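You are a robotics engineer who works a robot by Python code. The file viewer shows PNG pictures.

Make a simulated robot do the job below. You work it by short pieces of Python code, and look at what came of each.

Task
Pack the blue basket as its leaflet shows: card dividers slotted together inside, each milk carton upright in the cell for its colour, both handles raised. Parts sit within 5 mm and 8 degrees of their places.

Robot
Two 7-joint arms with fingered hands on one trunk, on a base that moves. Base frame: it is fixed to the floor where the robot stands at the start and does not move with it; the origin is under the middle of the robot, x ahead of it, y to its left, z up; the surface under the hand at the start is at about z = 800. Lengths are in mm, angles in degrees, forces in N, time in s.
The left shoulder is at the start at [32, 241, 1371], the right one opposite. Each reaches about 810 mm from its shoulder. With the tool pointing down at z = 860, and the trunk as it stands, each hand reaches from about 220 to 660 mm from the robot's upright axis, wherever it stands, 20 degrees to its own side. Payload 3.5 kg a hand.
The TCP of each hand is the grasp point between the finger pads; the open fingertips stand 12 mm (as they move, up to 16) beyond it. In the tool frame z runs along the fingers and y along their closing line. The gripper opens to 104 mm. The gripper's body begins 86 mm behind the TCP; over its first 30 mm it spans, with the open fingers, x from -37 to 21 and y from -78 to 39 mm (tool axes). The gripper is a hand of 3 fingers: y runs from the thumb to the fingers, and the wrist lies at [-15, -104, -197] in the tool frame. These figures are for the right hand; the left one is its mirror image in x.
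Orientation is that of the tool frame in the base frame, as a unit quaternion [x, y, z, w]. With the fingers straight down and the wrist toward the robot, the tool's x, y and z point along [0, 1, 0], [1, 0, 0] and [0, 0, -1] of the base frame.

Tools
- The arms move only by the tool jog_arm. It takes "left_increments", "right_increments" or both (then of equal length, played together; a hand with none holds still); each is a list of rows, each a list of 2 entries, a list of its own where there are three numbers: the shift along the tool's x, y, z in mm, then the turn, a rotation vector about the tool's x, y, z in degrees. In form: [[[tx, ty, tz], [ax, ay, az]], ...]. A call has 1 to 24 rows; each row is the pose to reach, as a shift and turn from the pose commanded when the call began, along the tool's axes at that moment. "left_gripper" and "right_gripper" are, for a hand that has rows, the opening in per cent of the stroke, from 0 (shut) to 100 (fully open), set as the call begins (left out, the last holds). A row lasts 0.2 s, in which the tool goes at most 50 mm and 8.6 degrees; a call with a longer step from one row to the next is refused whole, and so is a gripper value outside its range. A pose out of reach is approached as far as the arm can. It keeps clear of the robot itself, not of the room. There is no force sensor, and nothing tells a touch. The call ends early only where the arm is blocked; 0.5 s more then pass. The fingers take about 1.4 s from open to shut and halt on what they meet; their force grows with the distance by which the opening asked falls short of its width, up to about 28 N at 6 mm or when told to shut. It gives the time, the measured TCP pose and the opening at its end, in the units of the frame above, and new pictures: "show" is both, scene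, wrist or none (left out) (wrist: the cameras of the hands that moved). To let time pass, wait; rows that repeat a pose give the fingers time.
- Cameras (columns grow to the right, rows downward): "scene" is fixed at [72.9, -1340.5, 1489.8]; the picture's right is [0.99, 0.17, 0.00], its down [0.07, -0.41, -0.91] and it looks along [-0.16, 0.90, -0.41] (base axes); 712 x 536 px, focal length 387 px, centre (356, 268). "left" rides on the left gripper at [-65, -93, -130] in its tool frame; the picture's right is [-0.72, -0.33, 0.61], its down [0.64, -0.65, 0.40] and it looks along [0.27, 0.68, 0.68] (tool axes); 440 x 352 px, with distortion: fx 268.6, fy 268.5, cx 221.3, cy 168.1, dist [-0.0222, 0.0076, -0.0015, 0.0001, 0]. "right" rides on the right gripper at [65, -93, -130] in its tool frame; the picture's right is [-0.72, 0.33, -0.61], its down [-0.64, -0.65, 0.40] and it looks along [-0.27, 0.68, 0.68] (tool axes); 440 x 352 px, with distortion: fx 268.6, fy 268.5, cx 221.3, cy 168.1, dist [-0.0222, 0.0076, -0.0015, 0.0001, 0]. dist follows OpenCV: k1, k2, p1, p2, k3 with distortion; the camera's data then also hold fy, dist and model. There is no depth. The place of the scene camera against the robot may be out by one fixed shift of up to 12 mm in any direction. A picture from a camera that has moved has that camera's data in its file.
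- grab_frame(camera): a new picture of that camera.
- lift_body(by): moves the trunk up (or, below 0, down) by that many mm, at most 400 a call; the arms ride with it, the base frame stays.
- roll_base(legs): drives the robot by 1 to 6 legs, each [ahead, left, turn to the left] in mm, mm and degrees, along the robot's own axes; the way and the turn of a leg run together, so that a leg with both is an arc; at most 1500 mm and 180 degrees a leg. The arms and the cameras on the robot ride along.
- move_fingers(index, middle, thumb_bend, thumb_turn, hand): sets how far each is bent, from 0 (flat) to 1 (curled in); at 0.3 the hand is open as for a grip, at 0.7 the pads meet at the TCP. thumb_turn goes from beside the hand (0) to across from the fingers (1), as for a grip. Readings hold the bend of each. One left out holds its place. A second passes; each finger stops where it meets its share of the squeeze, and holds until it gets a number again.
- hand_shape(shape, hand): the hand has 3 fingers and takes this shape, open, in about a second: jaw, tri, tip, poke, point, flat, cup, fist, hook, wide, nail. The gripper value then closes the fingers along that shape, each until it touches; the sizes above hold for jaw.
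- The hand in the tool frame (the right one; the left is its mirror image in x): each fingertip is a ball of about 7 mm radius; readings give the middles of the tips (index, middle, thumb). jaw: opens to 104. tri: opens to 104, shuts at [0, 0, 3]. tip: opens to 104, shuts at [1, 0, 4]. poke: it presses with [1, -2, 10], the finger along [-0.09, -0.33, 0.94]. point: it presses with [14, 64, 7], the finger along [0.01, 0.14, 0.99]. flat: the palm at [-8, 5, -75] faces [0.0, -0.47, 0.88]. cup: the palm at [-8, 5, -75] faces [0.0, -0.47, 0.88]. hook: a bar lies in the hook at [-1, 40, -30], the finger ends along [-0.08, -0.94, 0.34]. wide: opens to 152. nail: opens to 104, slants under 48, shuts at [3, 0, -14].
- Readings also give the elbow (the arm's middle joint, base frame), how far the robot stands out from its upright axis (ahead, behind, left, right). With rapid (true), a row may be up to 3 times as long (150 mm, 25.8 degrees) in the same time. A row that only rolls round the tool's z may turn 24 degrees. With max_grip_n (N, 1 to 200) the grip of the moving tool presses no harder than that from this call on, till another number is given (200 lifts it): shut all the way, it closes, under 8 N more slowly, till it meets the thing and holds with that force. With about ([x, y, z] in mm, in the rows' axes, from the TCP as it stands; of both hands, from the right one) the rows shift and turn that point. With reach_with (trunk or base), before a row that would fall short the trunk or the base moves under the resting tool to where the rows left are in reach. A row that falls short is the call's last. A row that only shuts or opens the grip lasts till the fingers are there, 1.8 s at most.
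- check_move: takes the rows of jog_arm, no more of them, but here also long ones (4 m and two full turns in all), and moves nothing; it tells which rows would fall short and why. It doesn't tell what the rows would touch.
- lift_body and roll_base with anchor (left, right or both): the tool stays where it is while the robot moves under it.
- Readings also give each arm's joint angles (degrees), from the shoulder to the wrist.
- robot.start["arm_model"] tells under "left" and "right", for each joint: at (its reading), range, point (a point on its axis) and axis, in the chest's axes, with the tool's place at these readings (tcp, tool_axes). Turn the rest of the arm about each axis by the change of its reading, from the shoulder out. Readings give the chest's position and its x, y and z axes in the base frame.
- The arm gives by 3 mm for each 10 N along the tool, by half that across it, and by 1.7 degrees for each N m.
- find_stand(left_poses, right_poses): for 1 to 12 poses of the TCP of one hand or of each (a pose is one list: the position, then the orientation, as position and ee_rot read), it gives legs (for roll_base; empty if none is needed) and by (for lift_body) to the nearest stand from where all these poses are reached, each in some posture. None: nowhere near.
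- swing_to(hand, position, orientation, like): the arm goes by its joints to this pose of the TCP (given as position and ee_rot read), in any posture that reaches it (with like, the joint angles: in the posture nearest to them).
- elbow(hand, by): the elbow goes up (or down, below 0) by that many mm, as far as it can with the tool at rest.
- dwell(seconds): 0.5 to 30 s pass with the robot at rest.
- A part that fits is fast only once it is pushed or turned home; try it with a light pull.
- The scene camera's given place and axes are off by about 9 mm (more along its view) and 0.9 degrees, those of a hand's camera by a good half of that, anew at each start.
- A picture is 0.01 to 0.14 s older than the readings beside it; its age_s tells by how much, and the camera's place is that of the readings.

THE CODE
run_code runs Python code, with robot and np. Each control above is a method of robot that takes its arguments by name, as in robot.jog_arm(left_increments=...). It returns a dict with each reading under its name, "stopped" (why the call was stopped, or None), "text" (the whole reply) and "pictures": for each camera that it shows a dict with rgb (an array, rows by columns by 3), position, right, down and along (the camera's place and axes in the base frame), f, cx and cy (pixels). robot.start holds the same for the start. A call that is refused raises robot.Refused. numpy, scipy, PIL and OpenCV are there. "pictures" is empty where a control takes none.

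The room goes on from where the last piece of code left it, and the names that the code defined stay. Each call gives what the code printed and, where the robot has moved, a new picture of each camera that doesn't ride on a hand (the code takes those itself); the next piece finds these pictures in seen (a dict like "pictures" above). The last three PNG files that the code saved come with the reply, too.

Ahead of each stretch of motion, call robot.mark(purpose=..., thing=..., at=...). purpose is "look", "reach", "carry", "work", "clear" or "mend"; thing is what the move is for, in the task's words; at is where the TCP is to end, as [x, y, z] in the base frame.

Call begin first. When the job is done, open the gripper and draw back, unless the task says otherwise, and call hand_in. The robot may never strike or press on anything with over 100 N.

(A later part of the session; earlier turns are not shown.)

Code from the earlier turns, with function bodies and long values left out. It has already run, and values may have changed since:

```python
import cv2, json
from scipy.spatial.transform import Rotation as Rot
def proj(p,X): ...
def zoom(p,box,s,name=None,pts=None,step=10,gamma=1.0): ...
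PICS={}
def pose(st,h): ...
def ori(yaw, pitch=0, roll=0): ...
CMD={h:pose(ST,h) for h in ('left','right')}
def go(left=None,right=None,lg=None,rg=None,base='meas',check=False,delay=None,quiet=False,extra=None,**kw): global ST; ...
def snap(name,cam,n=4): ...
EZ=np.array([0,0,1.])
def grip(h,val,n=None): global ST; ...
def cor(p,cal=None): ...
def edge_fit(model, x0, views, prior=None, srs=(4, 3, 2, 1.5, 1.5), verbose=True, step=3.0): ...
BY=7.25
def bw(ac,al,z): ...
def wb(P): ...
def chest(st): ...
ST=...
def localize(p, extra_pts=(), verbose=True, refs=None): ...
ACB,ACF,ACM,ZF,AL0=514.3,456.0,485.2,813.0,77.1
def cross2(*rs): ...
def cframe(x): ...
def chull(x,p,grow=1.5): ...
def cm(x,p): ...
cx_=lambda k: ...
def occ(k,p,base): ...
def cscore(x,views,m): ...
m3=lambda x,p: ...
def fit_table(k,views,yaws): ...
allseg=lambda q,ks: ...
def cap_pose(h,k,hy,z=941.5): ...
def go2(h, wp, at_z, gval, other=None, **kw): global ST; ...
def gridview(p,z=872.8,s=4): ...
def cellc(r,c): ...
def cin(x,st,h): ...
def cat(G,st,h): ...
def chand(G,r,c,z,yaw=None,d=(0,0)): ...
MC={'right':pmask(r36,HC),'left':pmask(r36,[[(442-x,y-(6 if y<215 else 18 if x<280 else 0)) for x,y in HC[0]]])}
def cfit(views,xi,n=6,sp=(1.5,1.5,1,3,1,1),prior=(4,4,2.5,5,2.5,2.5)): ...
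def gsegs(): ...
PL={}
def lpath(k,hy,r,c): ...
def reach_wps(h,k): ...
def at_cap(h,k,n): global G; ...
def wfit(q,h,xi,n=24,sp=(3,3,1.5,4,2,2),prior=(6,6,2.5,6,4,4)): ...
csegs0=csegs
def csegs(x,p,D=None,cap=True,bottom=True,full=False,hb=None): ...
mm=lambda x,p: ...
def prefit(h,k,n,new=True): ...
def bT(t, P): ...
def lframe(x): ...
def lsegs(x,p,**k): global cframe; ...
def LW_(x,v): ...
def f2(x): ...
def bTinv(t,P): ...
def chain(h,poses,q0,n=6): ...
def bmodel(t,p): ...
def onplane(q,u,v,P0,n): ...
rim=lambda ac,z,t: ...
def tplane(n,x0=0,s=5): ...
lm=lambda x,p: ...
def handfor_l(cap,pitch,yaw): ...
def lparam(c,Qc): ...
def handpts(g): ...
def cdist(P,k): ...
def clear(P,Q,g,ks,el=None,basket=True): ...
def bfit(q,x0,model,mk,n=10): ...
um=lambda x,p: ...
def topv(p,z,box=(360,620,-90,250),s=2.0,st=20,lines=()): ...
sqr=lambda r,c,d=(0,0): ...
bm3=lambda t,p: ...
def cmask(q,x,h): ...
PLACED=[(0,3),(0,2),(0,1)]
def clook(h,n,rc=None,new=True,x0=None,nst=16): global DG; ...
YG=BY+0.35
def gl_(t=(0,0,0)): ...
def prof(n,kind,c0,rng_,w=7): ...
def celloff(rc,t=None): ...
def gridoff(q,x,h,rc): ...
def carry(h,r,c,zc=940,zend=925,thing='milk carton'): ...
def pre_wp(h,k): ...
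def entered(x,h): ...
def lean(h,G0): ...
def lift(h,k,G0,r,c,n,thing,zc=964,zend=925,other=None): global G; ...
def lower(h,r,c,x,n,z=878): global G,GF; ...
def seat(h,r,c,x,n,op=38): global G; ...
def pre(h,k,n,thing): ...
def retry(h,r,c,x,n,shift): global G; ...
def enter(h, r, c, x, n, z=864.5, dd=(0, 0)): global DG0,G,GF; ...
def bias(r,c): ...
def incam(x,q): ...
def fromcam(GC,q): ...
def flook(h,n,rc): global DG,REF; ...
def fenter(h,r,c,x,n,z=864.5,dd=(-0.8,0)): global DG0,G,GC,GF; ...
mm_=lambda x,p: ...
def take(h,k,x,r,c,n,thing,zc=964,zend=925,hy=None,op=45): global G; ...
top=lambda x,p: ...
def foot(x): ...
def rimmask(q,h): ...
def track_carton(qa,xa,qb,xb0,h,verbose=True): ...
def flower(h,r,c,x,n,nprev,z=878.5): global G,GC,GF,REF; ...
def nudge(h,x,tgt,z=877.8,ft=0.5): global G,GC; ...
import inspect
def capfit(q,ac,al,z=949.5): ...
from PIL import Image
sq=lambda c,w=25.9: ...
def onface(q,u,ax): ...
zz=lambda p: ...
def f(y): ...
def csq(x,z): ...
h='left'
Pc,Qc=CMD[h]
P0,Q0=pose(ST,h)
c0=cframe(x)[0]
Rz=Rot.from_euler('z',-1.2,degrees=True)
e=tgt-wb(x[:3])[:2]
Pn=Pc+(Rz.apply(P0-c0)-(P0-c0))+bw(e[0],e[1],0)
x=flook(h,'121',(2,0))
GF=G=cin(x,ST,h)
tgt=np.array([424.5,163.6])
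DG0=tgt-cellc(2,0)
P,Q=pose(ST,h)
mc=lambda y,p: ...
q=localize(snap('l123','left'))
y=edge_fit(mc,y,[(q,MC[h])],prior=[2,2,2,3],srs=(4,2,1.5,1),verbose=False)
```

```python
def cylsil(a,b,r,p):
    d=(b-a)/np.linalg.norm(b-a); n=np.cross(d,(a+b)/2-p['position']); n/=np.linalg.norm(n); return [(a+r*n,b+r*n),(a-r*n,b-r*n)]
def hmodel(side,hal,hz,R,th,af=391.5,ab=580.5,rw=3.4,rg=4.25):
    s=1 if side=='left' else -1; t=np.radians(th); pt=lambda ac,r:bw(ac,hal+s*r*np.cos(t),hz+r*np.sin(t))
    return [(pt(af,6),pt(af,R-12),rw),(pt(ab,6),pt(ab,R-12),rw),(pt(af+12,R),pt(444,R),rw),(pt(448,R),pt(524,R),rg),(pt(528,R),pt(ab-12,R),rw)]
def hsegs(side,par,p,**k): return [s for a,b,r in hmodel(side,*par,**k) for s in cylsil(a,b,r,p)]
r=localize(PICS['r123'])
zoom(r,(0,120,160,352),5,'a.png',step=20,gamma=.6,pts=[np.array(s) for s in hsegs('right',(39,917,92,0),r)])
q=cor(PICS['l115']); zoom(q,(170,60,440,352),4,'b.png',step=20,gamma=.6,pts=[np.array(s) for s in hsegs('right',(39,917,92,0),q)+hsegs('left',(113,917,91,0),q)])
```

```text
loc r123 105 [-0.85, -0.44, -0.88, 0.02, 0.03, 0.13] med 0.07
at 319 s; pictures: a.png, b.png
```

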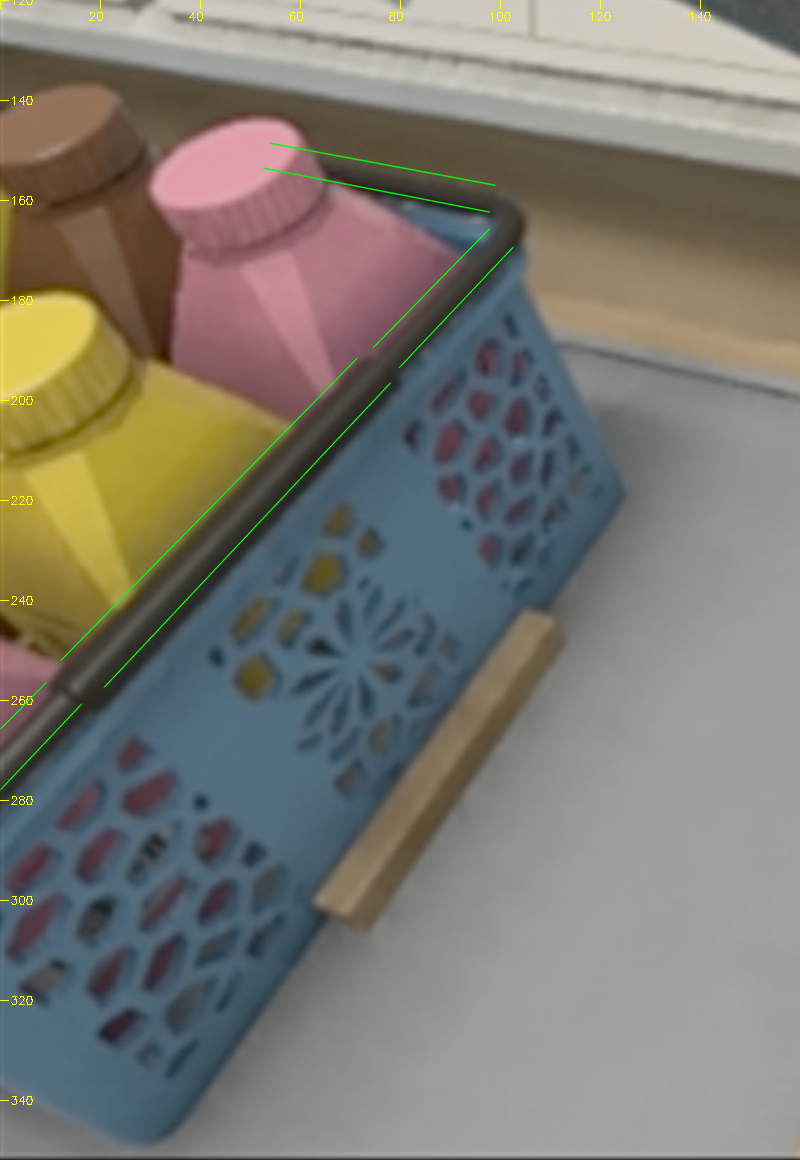

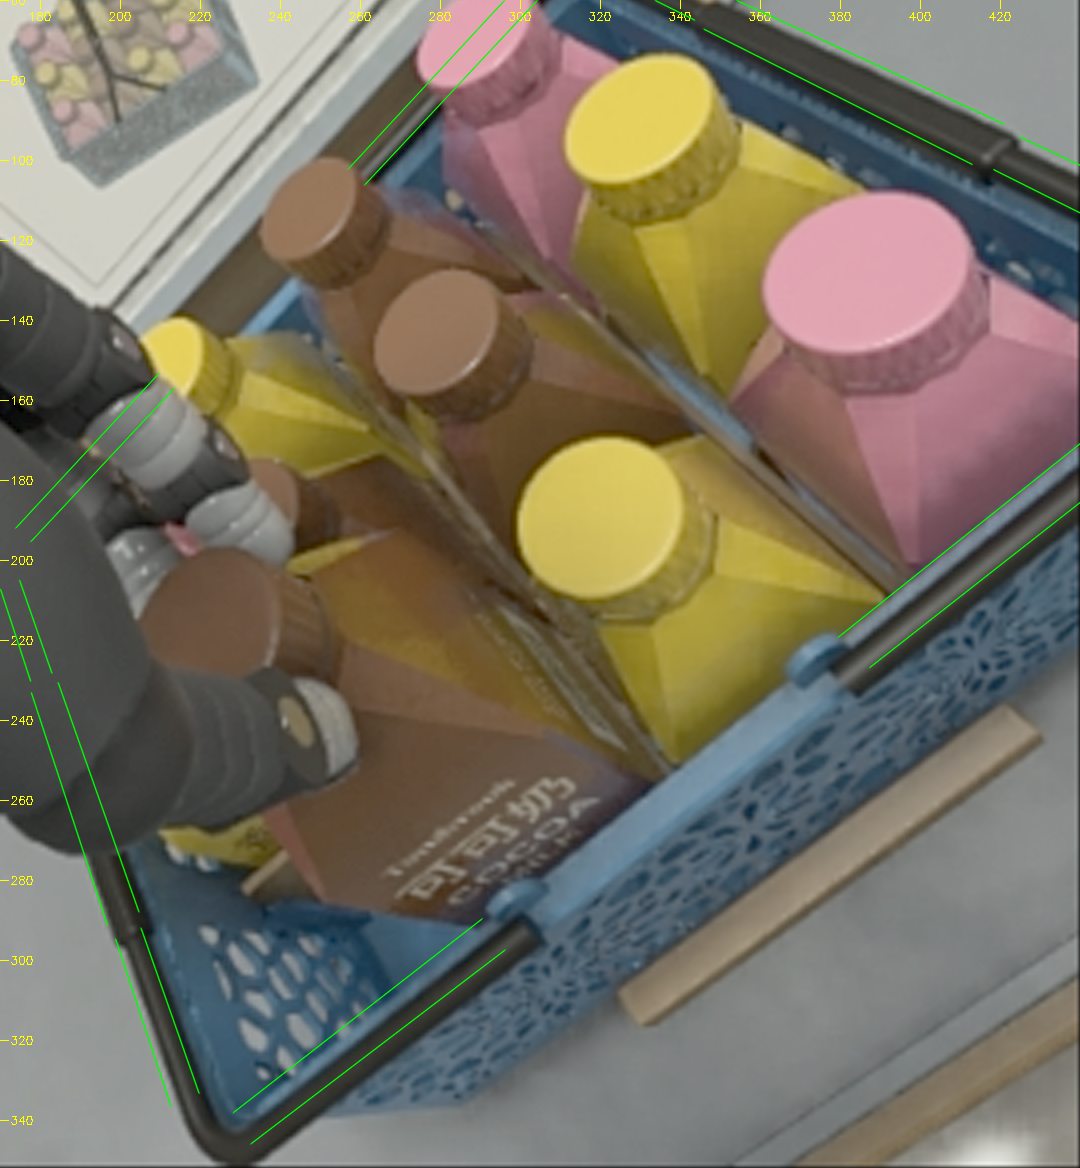

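```python
def mbar(y,p):
    # y: right bar along, right bar z, left bar along, left bar z, front leg across, hinge z, bar skew
    S=[]
    for al,z,hal,s in ((y[0],y[1],39,-1),(y[2],y[3],113,1)):
        pt=lambda ac:bw(ac,al+y[6]*(ac-486)/100,z)
        S+=cylsil(pt(404),pt(443),y[7],p)+cylsil(pt(449),pt(523),y[8],p)
        S+=cylsil(bw(y[4],hal+s*8,y[5]),bw(y[4],al-s*13,z),y[7],p)
    return S
names=['l110','l111','l112','l113','l114','l115','l116','l118','l119','l120','l121','l122','r123']
views=[(cor(PICS[n]),MC['left' if n[0]=='l' else 'right']) for n in names]
yb=edge_fit(mbar,[-53.5,917,203,917,390.5,917,0,3.3,4.2],views,prior=[3,3,3,3,3,3,1,.3,.3],srs=(3,2,1.5,1))
ims=[]
for n in ['l113','l121','r123']:
    p=cor(PICS[n]); im=cv2.resize((255*(p['rgb']/255.)**.6).astype(np.uint8),None,fx=2,fy=2,interpolation=cv2.INTER_CUBIC)
    for a,b in mbar(yb,p):
        u=proj(p,np.linspace(a,b,8))*2+.5
        if np.abs(u).max()<3000: cv2.polylines(im,[u.round().astype(np.int32)],False,(0,255,0),1)
    ims.append(im)
Image.fromarray(np.hstack(ims[:2])).save('a.png'); Image.fromarray(ims[2]).save('b.png')
```

```text
fit [-52.68, 917.3, 202.97, 916.82, 389.94, 916.81, 1.51, 2.95, 3.07] sd [0.04, 0.07, 0.09, 0.09, 0.05, 0.22, 0.08, 0.02, 0.02] n [154, 50, 103, 139, 126, 146, 152, 79, 92, 79, 66, 67, 51] med 0.46
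at 319 s; pictures: a.png, b.png
```

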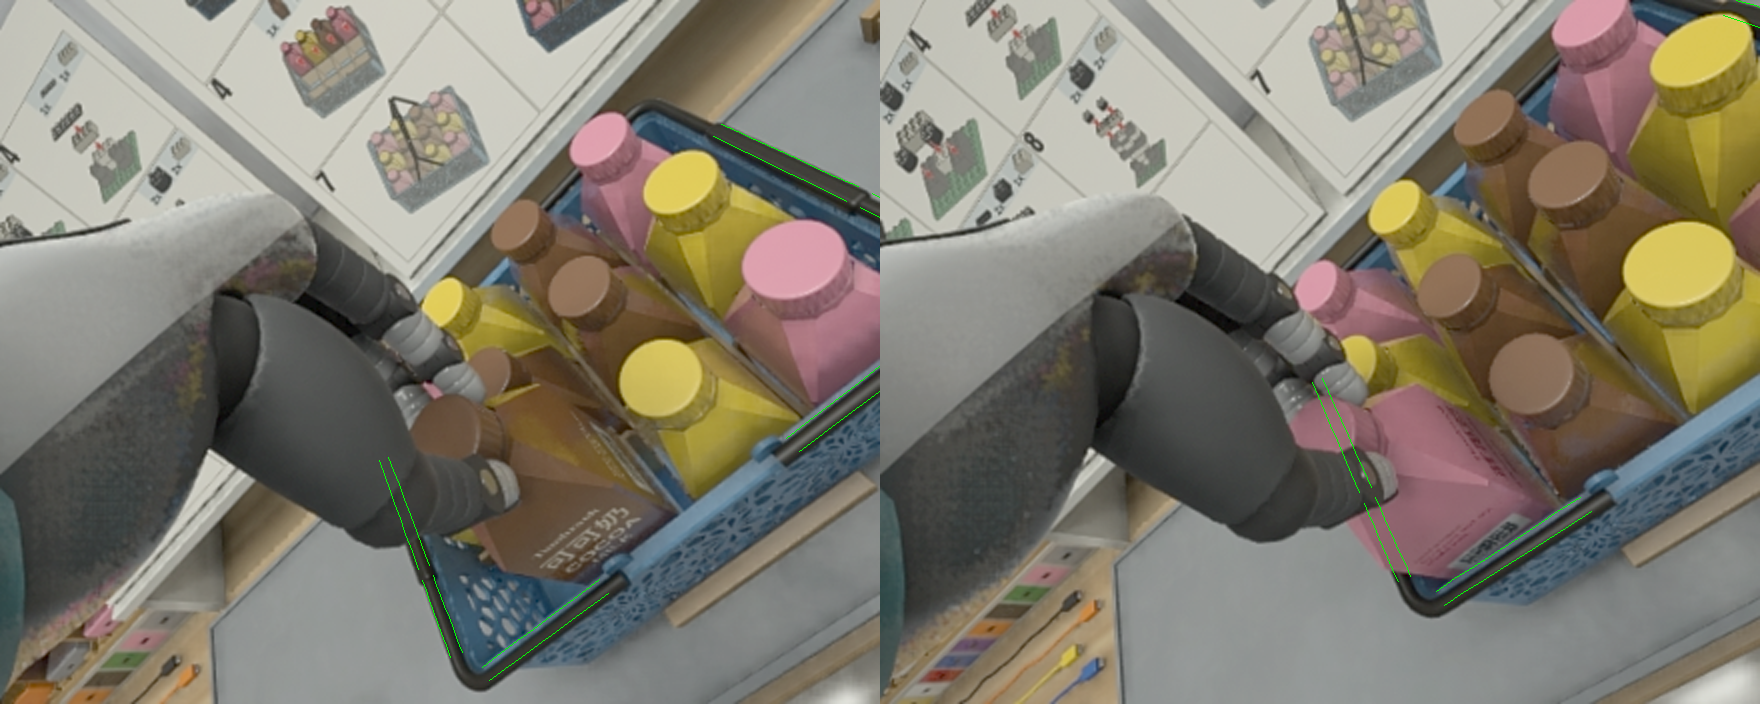

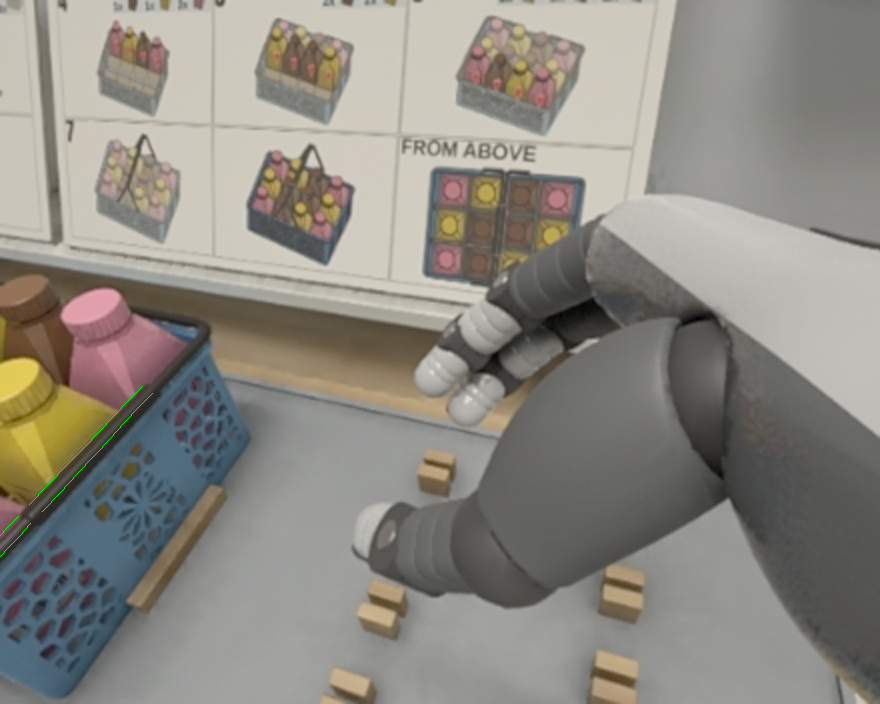

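```python
HAL={'right':38.2,'left':112.2}; SG={'right':-1,'left':1}; HR=90.8; HZ=917.
TIP={'right':np.array([6,7,4.]),'left':np.array([-6,7,4.])}
OFFH={'right':np.zeros(3),'left':np.zeros(3)}
def hq(h,roll=50): return ori(BY,0,-SG[h]*roll)
def hp(h,out,z,roll=50,ac=492):
    Q=hq(h,roll); return bw(ac,HAL[h]+SG[h]*out,z)+OFFH[h]-Q.apply(TIP[h]),Q
def harc(h,th,roll=50,rb=92.5):
    a=np.radians(th-7); return hp(h,rb*np.cos(a),HZ+rb*np.sin(a),roll)
ch=chest(ST)
for h in ('right','left'):
    P,Q=pose(ST,h); ps=[('now',P,Q)]
    if h=='left': ps+=[('up',P+[0,0,38],Q),('out',*hp(h,HR+40,965,35))]
    ps+=[('pre',*hp(h,HR+18,904)),('c',*hp(h,HR+6,914))]+[(str(t),*harc(h,t)) for t in (30,60,90,111)]
    print(h); chain(h,ps,ST[h+'_joint angles'])
```

```text
right
now [ 61.  83. -89. 110. 102.  -6.  29.] err 0.0 margin 33.8 j 4 elbow [ 237. -491. 1255.]
pre [ 26.  51. -55. 103.  29. -18.  84.] err 0.0 margin 33.6 j 4 elbow [ 254. -406. 1103.]
c [ 25.  49. -52. 104.  30. -22.  82.] err 0.0 margin 39.7 j 4 elbow [ 252. -400. 1095.]
30 [ 26.  49. -49. 111.  31. -30.  82.] err 0.0 margin 33.3 j 4 elbow [ 256. -400. 1099.]
60 [ 29.  45. -47. 115.  31. -39.  84.] err 0.0 margin 28.6 j 4 elbow [ 267. -381. 1092.]
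90 [ 32.  37. -48. 116.  26. -47.  86.] err 0.0 margin 28.3 j 4 elbow [ 281. -343. 1076.]
111 [ 34.  31. -50. 113.  22. -50.  88.] err 0.0 margin 28.9 j 4 elbow [ 287. -312. 1066.]
left
now [  88.   32. -113.  117.   32.  -68.   93.] err 0.0 margin 27.3 j 4 elbow [ 200.  448. 1249.]
up [ 80.  36. -97. 120.  35. -77.  81.] err 0.0 margin 23.8 j 4 elbow [ 182.  459. 1225.]
out [ 68.  56. -87.  97.  78. -24.  42.] err 0.0 margin 25.0 j 4 elbow [  83.  517. 1207.]
pre [ 42.  46. -62.  80. 113. -25.  -1.] err 0.0 margin 49.6 j 4 elbow [  71.  476. 1118.]
c [ 39.  45. -57.  83. 102. -26.   7.] err 0.0 margin 53.2 j 5 elbow [  68.  472. 1111.]
30 [ 41.  47. -56.  91.  91. -28.  22.] err 0.0 margin 53.4 j 4 elbow [  67.  481. 1123.]
60 [ 44.  47. -56.  98.  78. -31.  40.] err 0.0 margin 46.0 j 4 elbow [  76.  482. 1130.]
90 [ 45.  42. -56. 102.  64. -35.  54.] err 0.0 margin 41.8 j 4 elbow [  93.  468. 1120.]
111 [ 44.  38. -56. 103.  56. -37.  60.] err 0.0 margin 41.4 j 4 elbow [ 107.  450. 1108.]
at 319 s; pictures: none, as the robot has not moved
```

```python
P,Q=pose(ST,'left')
robot.mark(purpose='clear',thing='pink milk carton',at=(P+[0,0,36]).tolist())
go(left=[(P+[0,0,36],Q)],v=30,acc=20)
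P,Q=pose(ST,'left')
WL=[hp('left',HR+42,972,38),hp('left',HR+19,904)+(22,)]; WR=[hp('right',HR+45,918),hp('right',HR+19,904)+(22,)]
r=go(left=WL,right=WR,check=True,v=40,acc=16)
```

```text
3 rows, clock 320.3
left [403.4 211.9 979.5] ypr [4.5 0.3 2.4] gap 40.3 j [  96.   32. -116.  120.   38.  -68.   94.] elb [ 203.  447. 1286.] dcmd [-1.1  4.2  1.2]
10 rows: every row is in reach
left fingertips at the last pose, as now bent (base frame): [[481.0, 283.0, 903.0], [479.0, 294.0, 890.0], [426.0, 281.0, 899.0]]
right fingertips at the last pose, as now bent (base frame): [[514.0, -6.0, 902.0], [516.0, -17.0, 889.0], [460.0, -18.0, 898.0]]
at 320 s; pictures: scene
```

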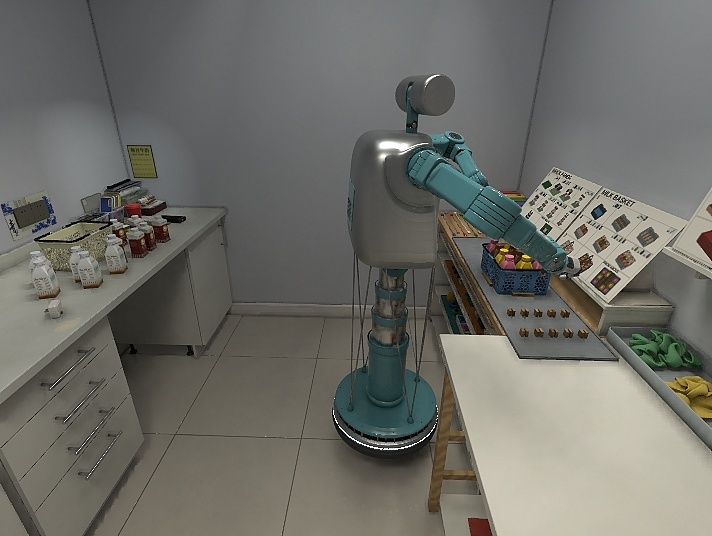

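```python
robot.mark(purpose='reach',thing='handles',at=WL[-1][0].tolist())
go(left=WL,right=WR,lg=0,rg=0,v=40,acc=16)
def tips(h):
    P,Q=pose(ST,h); return np.array([wb(P+Q.apply(t)) for t in ST[h+'_fingertips']])
def hlook(n,th=(0,0)):
    ims=[]
    for h in ('left','right'):
        q=localize(snap(h[0]+n,h)); P,Q=pose(ST,h); print(h,'tips',tips(h).round(1).tolist(),ST[h+'_fingertips'])
        im=cv2.resize((255*(q['rgb']/255.)**.6).astype(np.uint8),None,fx=2,fy=2,interpolation=cv2.INTER_CUBIC)
        for sd,t in zip(('left','right'),th):
            for a,b in hsegs(sd,(HAL[sd],HZ,HR,t),q,af=390,ab=581.5):
                X=np.linspace(a,b,12); X=X[(X-q['position'])@q['along']>25]
                if len(X)<2: continue
                u=proj(q,X)*2+.5; u=u[(np.abs(u-[440,352])<[520,420]).all(1)]
                if len(u)>1: cv2.polylines(im,[u.round().astype(np.int32)],False,(0,255,0),1)
        for t in ST[h+'_fingertips']:
            X=P+Q.apply(t); u=proj(q,X)[0]*2+.5; cv2.circle(im,tuple(u.round().astype(int)),int(2*268*7/((X-q['position'])@q['along'])),(255,0,0),1)
        ims.append(im)
    Image.fromarray(np.hstack(ims)).save('a.png')
hlook('124')
```

```text
10 rows, clock 322.9
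left [453.5 285.3 900.2] ypr [  4.5  -5.5 -49.8] gap 0.0 j [  83.   42. -131.   80.   57.   21.   87.] elb [ 152.  486. 1226.] dcmd [-0.4  1.7 -0.4]
right [488.2 -16.8 899.8] ypr [ 4.5  5.8 49.4] gap 0.0 j [ 25.  51. -55. 103.  30. -18.  83.] elb [ 251. -406. 1103.] dcmd [-0.3  0.6  0.9]
loc l124 66 [-1.54, 0.31, -0.72, -0.01, -0.09, 0.03] med 0.1
left tips [[483.6, 217.8, 905.9], [486.4, 231.3, 889.6], [491.1, 226.9, 900.3]] [[-9.5, -2.3, 2.4], [11.7, 0.5, 2.6], [0.6, 5.2, -0.9]]
loc r124 56 [-0.43, -0.4, -0.06, -0.01, 0.0, -0.0] med 0.08
right tips [[480.5, -71.2, 904.6], [482.5, -83.2, 888.6], [482.5, -78.3, 898.2]] [[8.2, -1.7, 2.3], [-11.7, 0.4, 3.5], [-1.2, 0.3, 1.0]]
at 323 s; pictures: scene, a.png
```

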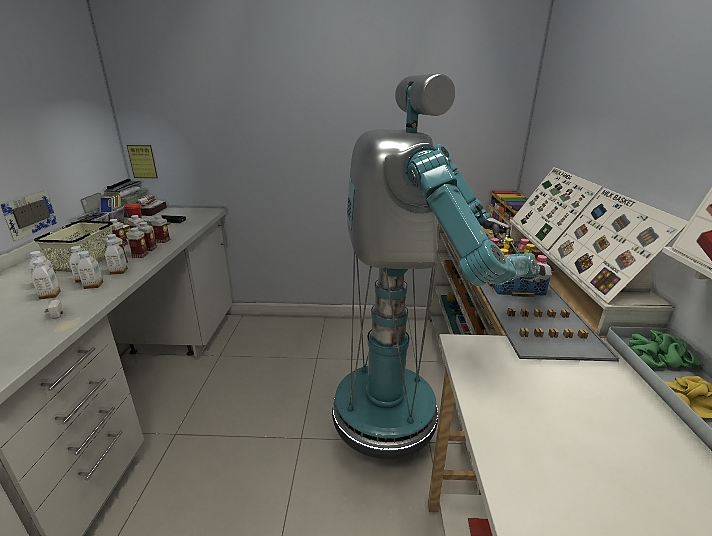

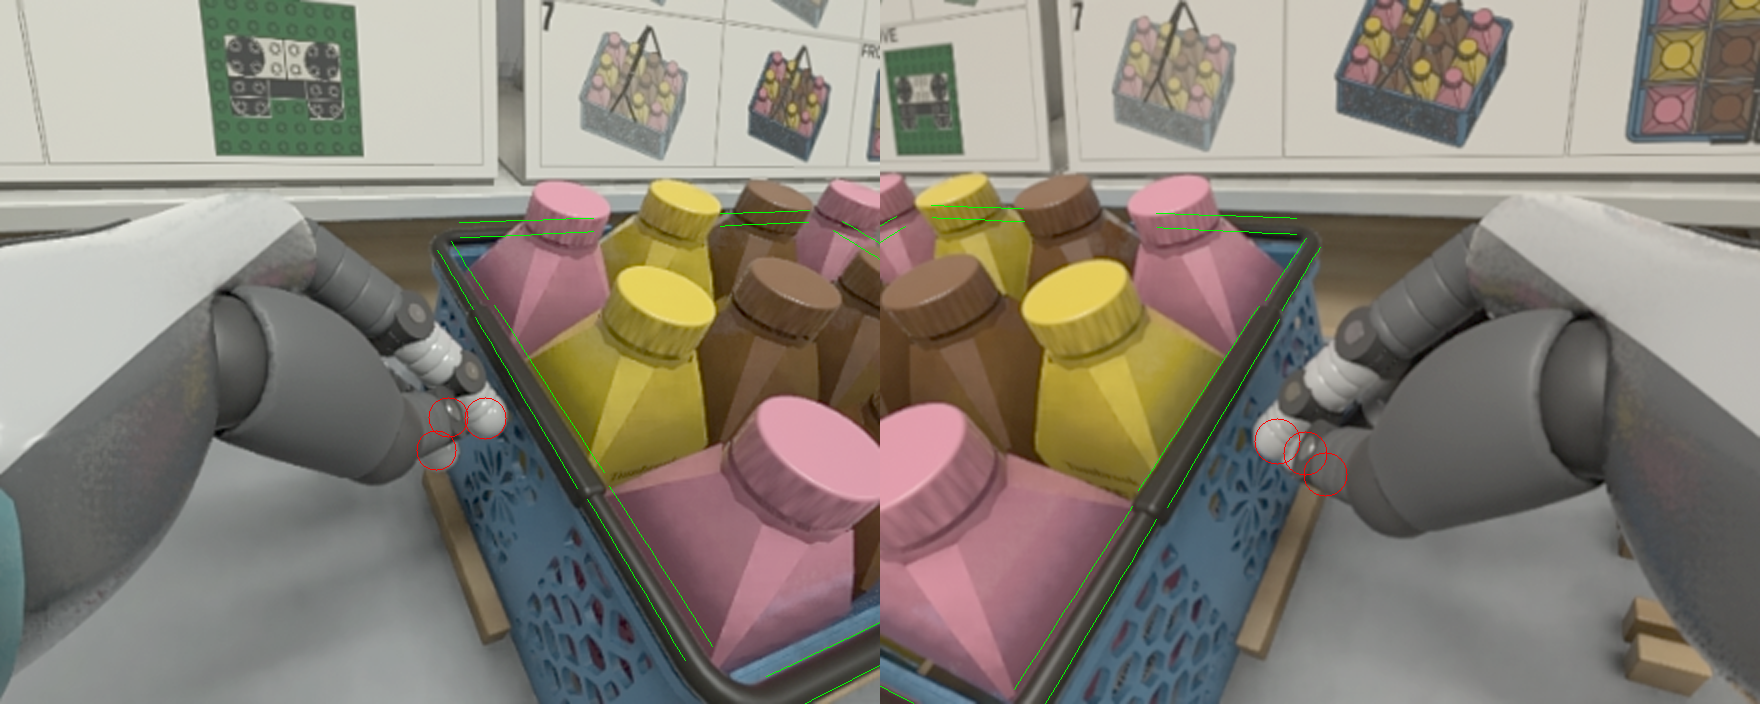

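```python
def mbar2(y,p):
    S=[]
    for al,z,hal,s in ((y[0],y[1],38.2,-1),(y[2],y[3],112.2,1)):
        pt=lambda ac:bw(ac,al+y[6]*(ac-486)/100,z+y[9]*(ac-486)/100)
        near=(p['name'] in('l124','r124'))
        if near and (p['name'][0]=='l')!=(s==1): continue
        S+=cylsil(pt(404),pt(443),y[7],p)+cylsil(pt(449),pt(523),y[8],p)
        if near or p['name']=='r123' and s==-1:
            S+=cylsil(pt(530),pt(567),y[7],p)+cylsil(bw(y[5],al-s*13,z+y[9]),bw(y[5],al-s*22,z+y[9]),y[7],p)
        if not near: S+=cylsil(bw(y[4],hal+s*8,z-y[9]),bw(y[4],al-s*13,z-y[9]),y[7],p)
    return S
names=['l124','r124','l124','r124','l110','l112','l114','l115','l116','l118','l121','r123']
views=[(cor(PICS[n]),MC['left' if n[0]=='l' else 'right']) for n in names]
yb=edge_fit(mbar2,[-53,915,203.5,914.5,390,581,0.8,3.2,4.2,0],views,prior=[3,3,3,3,3,2,1,.05,.05,.5],srs=(3,2,1.5,1))
for n,bx,f in (('l124',(190,100,400,352),'a.png'),('r124',(40,100,250,352),'b.png')):
    p=cor(PICS[n]); zoom(p,bx,4.4,f,step=20,gamma=.55,pts=[np.array(s) for s in mbar2(yb,p)])
```

```text
fit [-51.88, 914.13, 204.53, 914.22, 388.84, 579.95, 0.59, 3.36, 5.12, -0.08] sd [0.02, 0.03, 0.03, 0.04, 0.03, 0.19, 0.03, 0.01, 0.01, 0.05] n [145, 160, 145, 160, 189, 124, 144, 162, 170, 81, 68, 80] med 0.21
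at 323 s; pictures: a.png, b.png
```

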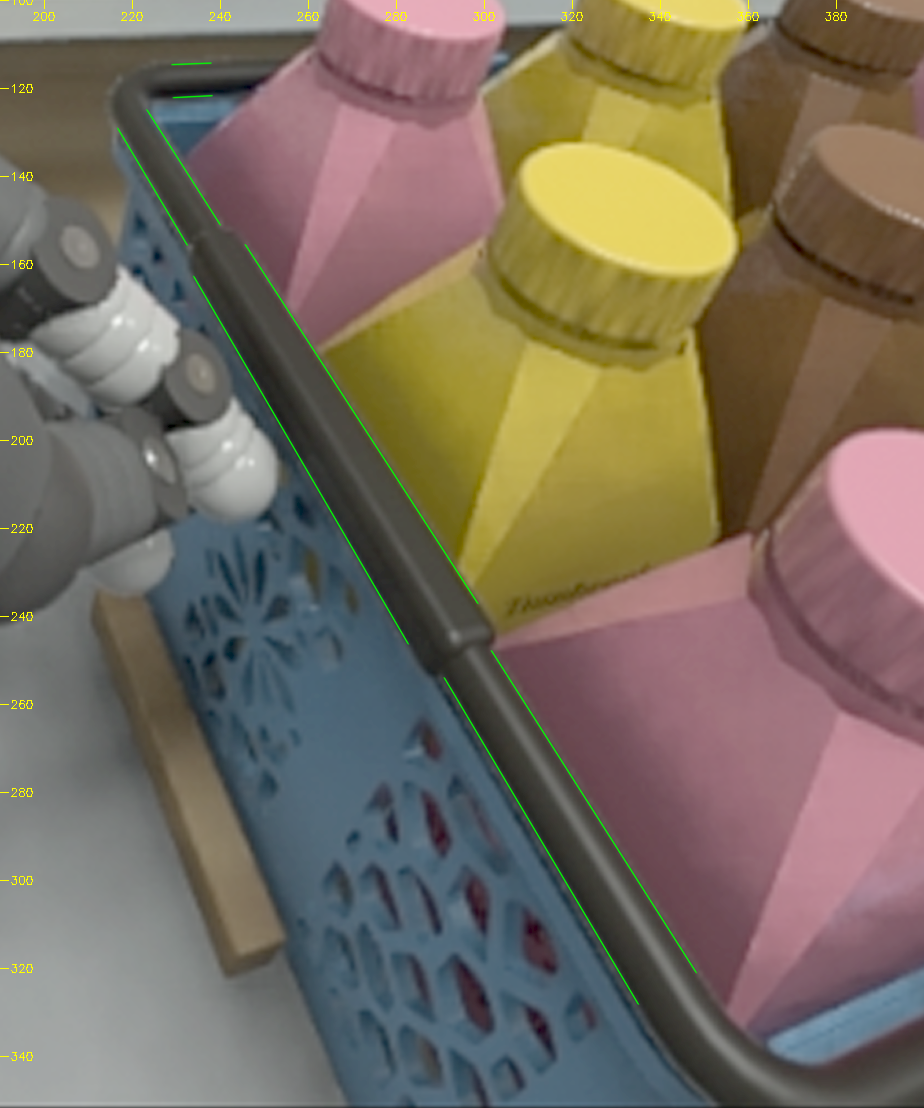

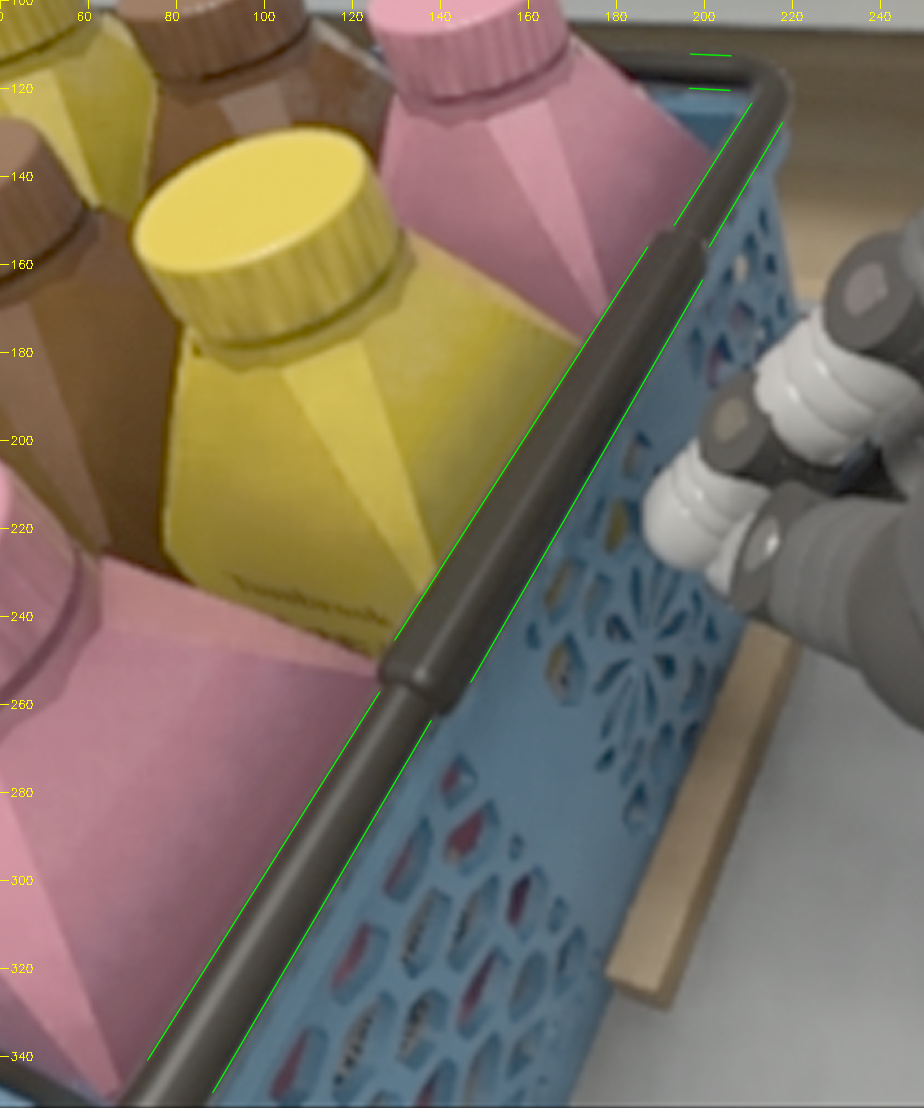

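```python
HAL={'right':39.3,'left':113.3}; HR=91.2; HZ=914.2
for h in ('left','right'): TIP[h]=np.array(ST[h+'_fingertips'][0])
def hp(h,out,z,roll=50,ac=483):
    Q=hq(h,roll); return bw(ac,HAL[h]+SG[h]*out,z)+OFFH[h]-Q.apply(TIP[h]),Q
def harc(h,th,roll=50,rb=93.3):
    a=np.radians(th-7.6); return hp(h,rb*np.cos(a),HZ+rb*np.sin(a),roll)
W={h:[hp(h,HR+10.3,904)+(7,),hp(h,HR+9.3,909.5)+(6,),hp(h,HR+6,917)+(7,),hp(h,HR+2.5,925)+(9,),harc(h,25)+(11,)] for h in ('left','right')}
full={h:W[h]+[harc(h,t) for t in (40,55,70,85,100,111)] for h in W}
r=go(left=full['left'],right=full['right'],check=True,v=14,acc=8,blend=4)
```

```text
17 rows: every row is in reach
left fingertips at the last pose, as now bent (base frame): [[467.0, 154.0, 1006.0], [468.0, 167.0, 989.0], [474.0, 163.0, 1001.0]]
right fingertips at the last pose, as now bent (base frame): [[471.0, 121.0, 1007.0], [476.0, 110.0, 991.0], [474.0, 114.0, 1000.0]]
at 323 s; pictures: scene
```

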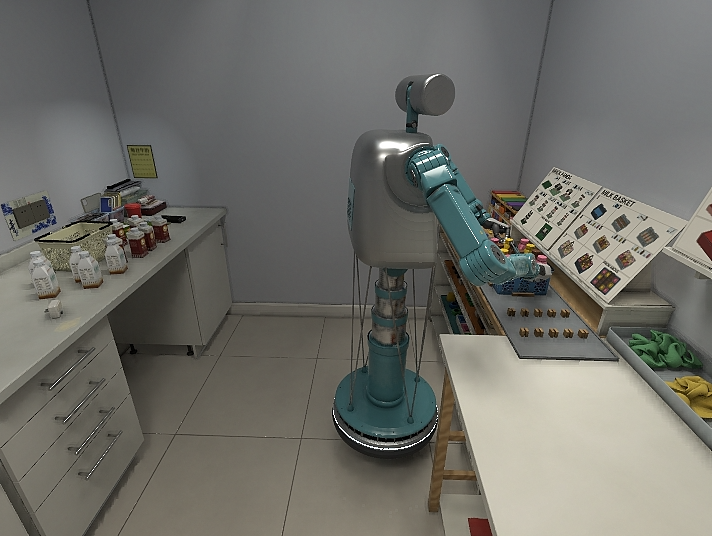

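```python
robot.mark(purpose='work',thing='handles',at=harc('left',111)[0].tolist())
go(left=W['left'],right=W['right'],v=14,acc=8,blend=4)
hlook('125',(25,25))
```

```text
7 rows, clock 324.8
left [453.7 271.8 936.9] ypr [  4.5  -5.5 -49.8] gap 0.0 j [  86.   46. -127.   88.   54.   13.   89.] elb [ 139.  497. 1242.] dcmd [-1.6  3.6  0.1]
right [486.5   4.  937.4] ypr [ 5.   5.5 50. ] gap 0.0 j [ 27.  50. -53. 109.  28. -26.  87.] elb [ 261. -404. 1104.] dcmd [-1.6 -0.1  1. ]
loc l125 95 [-1.7, 1.12, -0.11, -0.01, -0.05, 0.03] med 0.08
left tips [[484.3, 208.6, 938.7], [485.4, 218.8, 924.9], [491.3, 215.9, 936.4]] [[-3.8, -0.1, 1.7], [13.3, 1.0, 2.8], [2.7, 6.9, -2.4]]
loc r125 69 [-0.3, -0.47, -0.92, -0.02, 0.0, 0.01] med 0.06
right tips [[482.4, -53.0, 938.2], [486.2, -63.1, 926.3], [484.2, -60.0, 934.1]] [[3.4, -0.7, 2.9], [-12.2, 3.0, 2.8], [-4.2, 1.1, 0.1]]
at 325 s; pictures: scene, a.png
```

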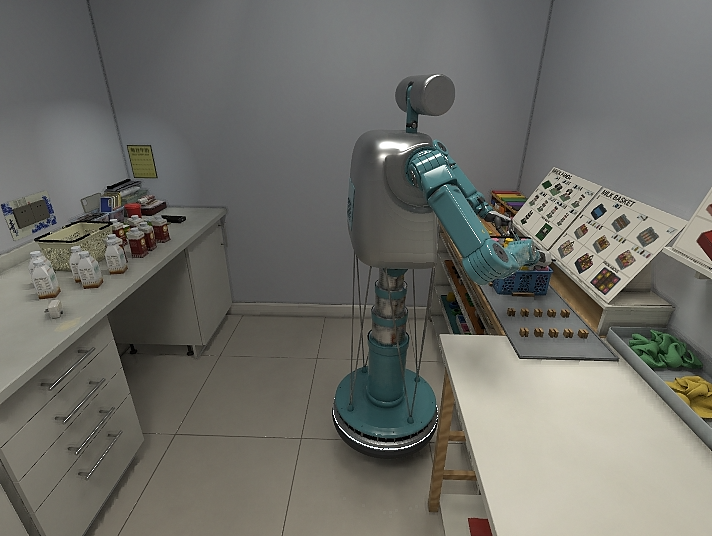

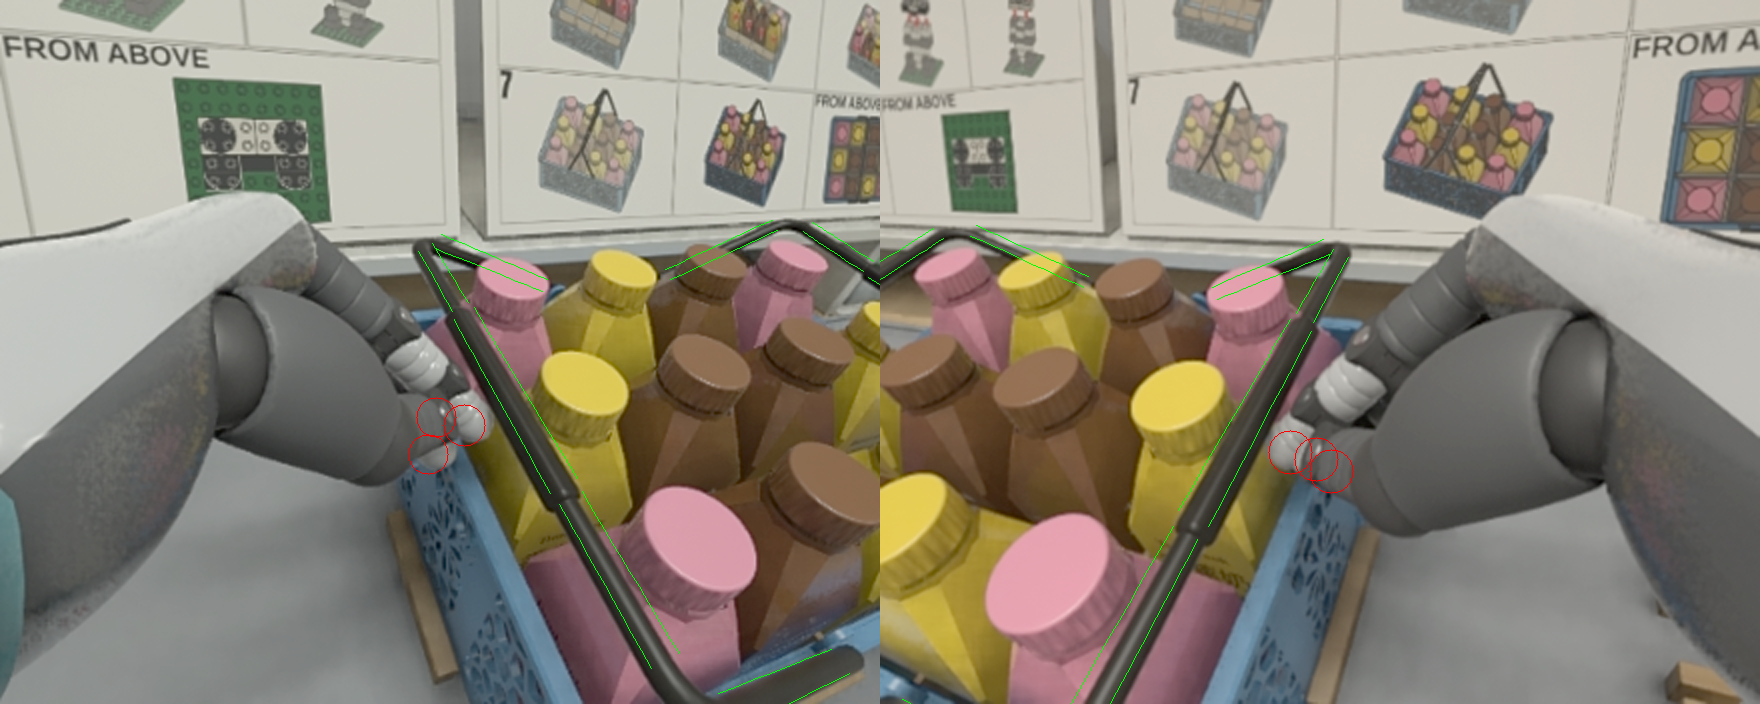

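```python
def hseg2(y,p,th):
    # y: hal_r, hal_l, hz, R
    S=[]
    for sd,hal,t in (('left',y[1],th[0]),('right',y[0],th[1])):
        s=SG[sd]; t=np.radians(t); pt=lambda ac,r:bw(ac,hal+0.59*(ac-486)/100+s*r*np.cos(t),y[2]+r*np.sin(t)); R=y[3]
        for a,b,r in [(pt(388.8,14),pt(388.8,R-14),3.36),(pt(580,R-36),pt(580,R-14),3.36),(pt(404,R),pt(443,R),3.36),(pt(449,R),pt(523,R),5.1),(pt(530,R),pt(566,R),3.36)]:
            S+=cylsil(a,b,r,p)
    return S
def hfit(n,th0,y0=None,free=False):
    y0=np.array([HAL['right'],HAL['left'],HZ,HR]) if y0 is None else y0
    views=[(cor(PICS[c+n]),MC[h]) for c,h in (('l','left'),('r','right')) if c+n in PICS]
    y=edge_fit(lambda y,p:hseg2(y[:4],p,y[4:]),np.r_[y0,th0],views,prior=[1,1,1,1,8,8] if free else [.1,.1,.1,.1,8,8],srs=(5,3,2,1.5,1))
    ims=[]
    for q,_ in views:
        im=cv2.resize((255*(q['rgb']/255.)**.6).astype(np.uint8),None,fx=2,fy=2,interpolation=cv2.INTER_CUBIC)
        for a,b in hseg2(y[:4],q,y[4:]):
            X=np.linspace(a,b,12); X=X[(X-q['position'])@q['along']>25]
            if len(X)<2: continue
            u=proj(q,X)*2+.5; u=u[(np.abs(u-[440,352])<[520,420]).all(1)]
            if len(u)>1: cv2.polylines(im,[u.round().astype(np.int32)],False,(0,255,0),1)
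        ims.append(im)
    Image.fromarray(np.hstack(ims)).save('a.png'); return y
yh=hfit('125',(23.5,23.5),free=True)
```

```text
fit [39.25, 113.15, 914.53, 91.24, 22.93, 23.54] sd [0.56, 0.56, 0.4, 0.61, 0.22, 0.22] n [167, 177] med 0.28
at 325 s; pictures: a.png
```

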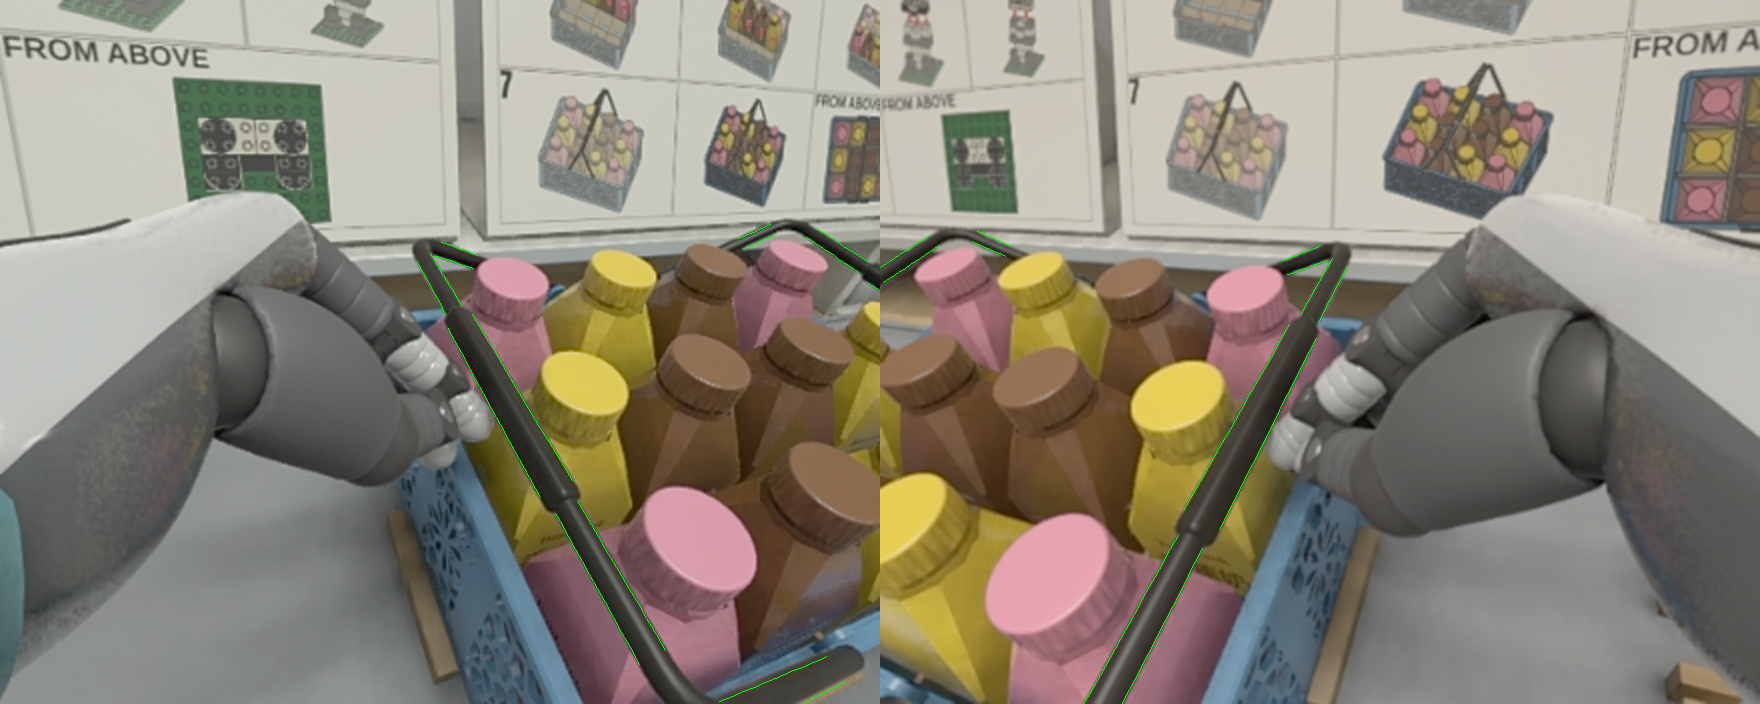

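```python
for h in ('left','right'): TIP[h]=0.5*(TIP[h]+np.array(ST[h+'_fingertips'][0]))
W={h:[harc(h,t,rb=93.3) for t in (37,49,61,73,85,95)]+[harc(h,103,rb=93.5)+(10,),harc(h,110,rb=93.5)+(7,)] for h in ('left','right')}
robot.mark(purpose='work',thing='handles',at=W['left'][-1][0].tolist())
go(left=W['left'],right=W['right'],v=15,acc=8,blend=8)
hlook('126',(109,109))
```

```text
12 rows, clock 327.6
left [ 468.2  160.7 1002.1] ypr [  5.2  -5.5 -49.8] gap 0.0 j [ 72.  44. -94. 103.  44. -18.  92.] elb [ 144.  481. 1200.] dcmd [-1.   4.7  0.1]
right [ 475.8  113.7 1003.1] ypr [ 4.3  5.5 50. ] gap 0.0 j [ 36.  33. -54. 112.  22. -49.  92.] elb [ 294. -320. 1075.] dcmd [ 0.3 -0.9  1.5]
loc l126 80 [-0.94, 0.71, -1.31, -0.01, -0.05, 0.03] med 0.07
left tips [[484.7, 96.6, 1003.9], [485.6, 106.7, 990.1], [491.6, 103.9, 1001.5]] [[-3.8, -0.1, 1.7], [13.3, 1.0, 2.8], [2.7, 6.9, -2.4]]
loc r126 35 [0.11, -0.02, -0.98, -0.06, 0.05, 0.03] med 0.12
right tips [[485.7, 57.2, 1003.9], [489.3, 47.1, 991.9], [487.4, 50.1, 999.8]] [[3.4, -0.7, 2.9], [-12.2, 3.0, 2.8], [-4.2, 1.1, 0.1]]
at 328 s; pictures: scene, a.png
```

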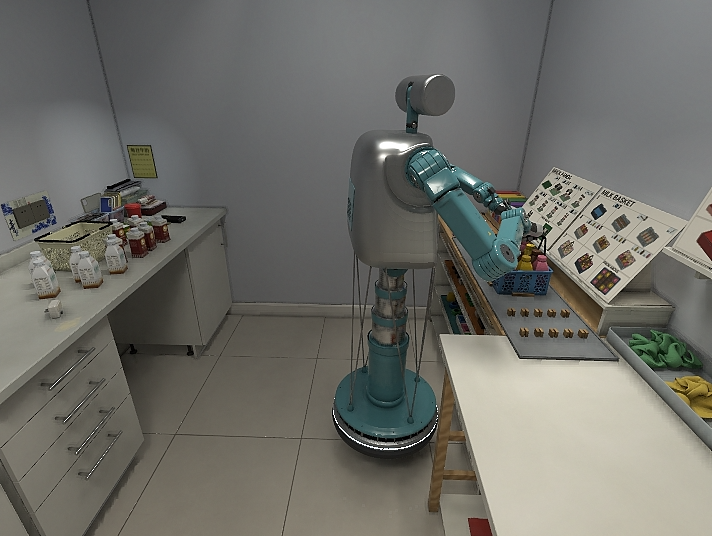

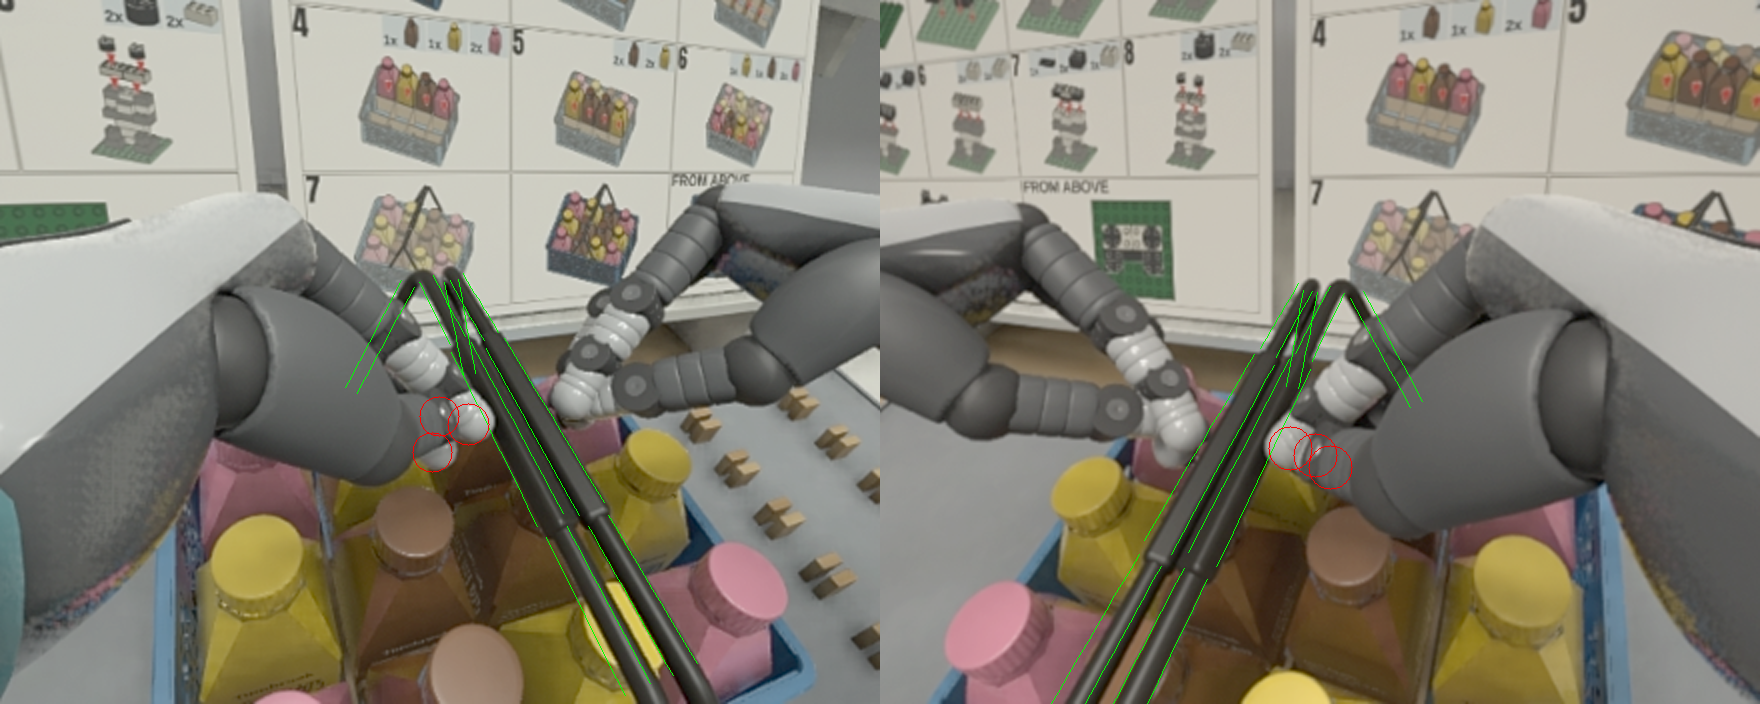

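```python
yh=hfit('126',(110.3,110.3),free=True)
for sd,hal,t in (('left',yh[1],yh[4]),('right',yh[0],yh[5])): print(sd,hal+SG[sd]*yh[3]*np.cos(np.radians(t)),yh[2]+yh[3]*np.sin(np.radians(t)))
zoom(cor(PICS['l126']),(190,120,370,352),4.5,'b.png',step=20,gamma=.5)
zoom(cor(PICS['r123']),(205,75,300,145),10,'c.png',step=20,gamma=.6)
```

```text
fit [39.09, 110.63, 913.75, 90.9, 108.78, 110.1] sd [0.59, 0.63, 0.79, 0.81, 0.38, 0.36] n [168, 236] med 0.4
left 81.36036960685192 999.8125835224977
right 70.32039639145275 999.1179253756297
at 328 s; pictures: a.png, b.png, c.png
```

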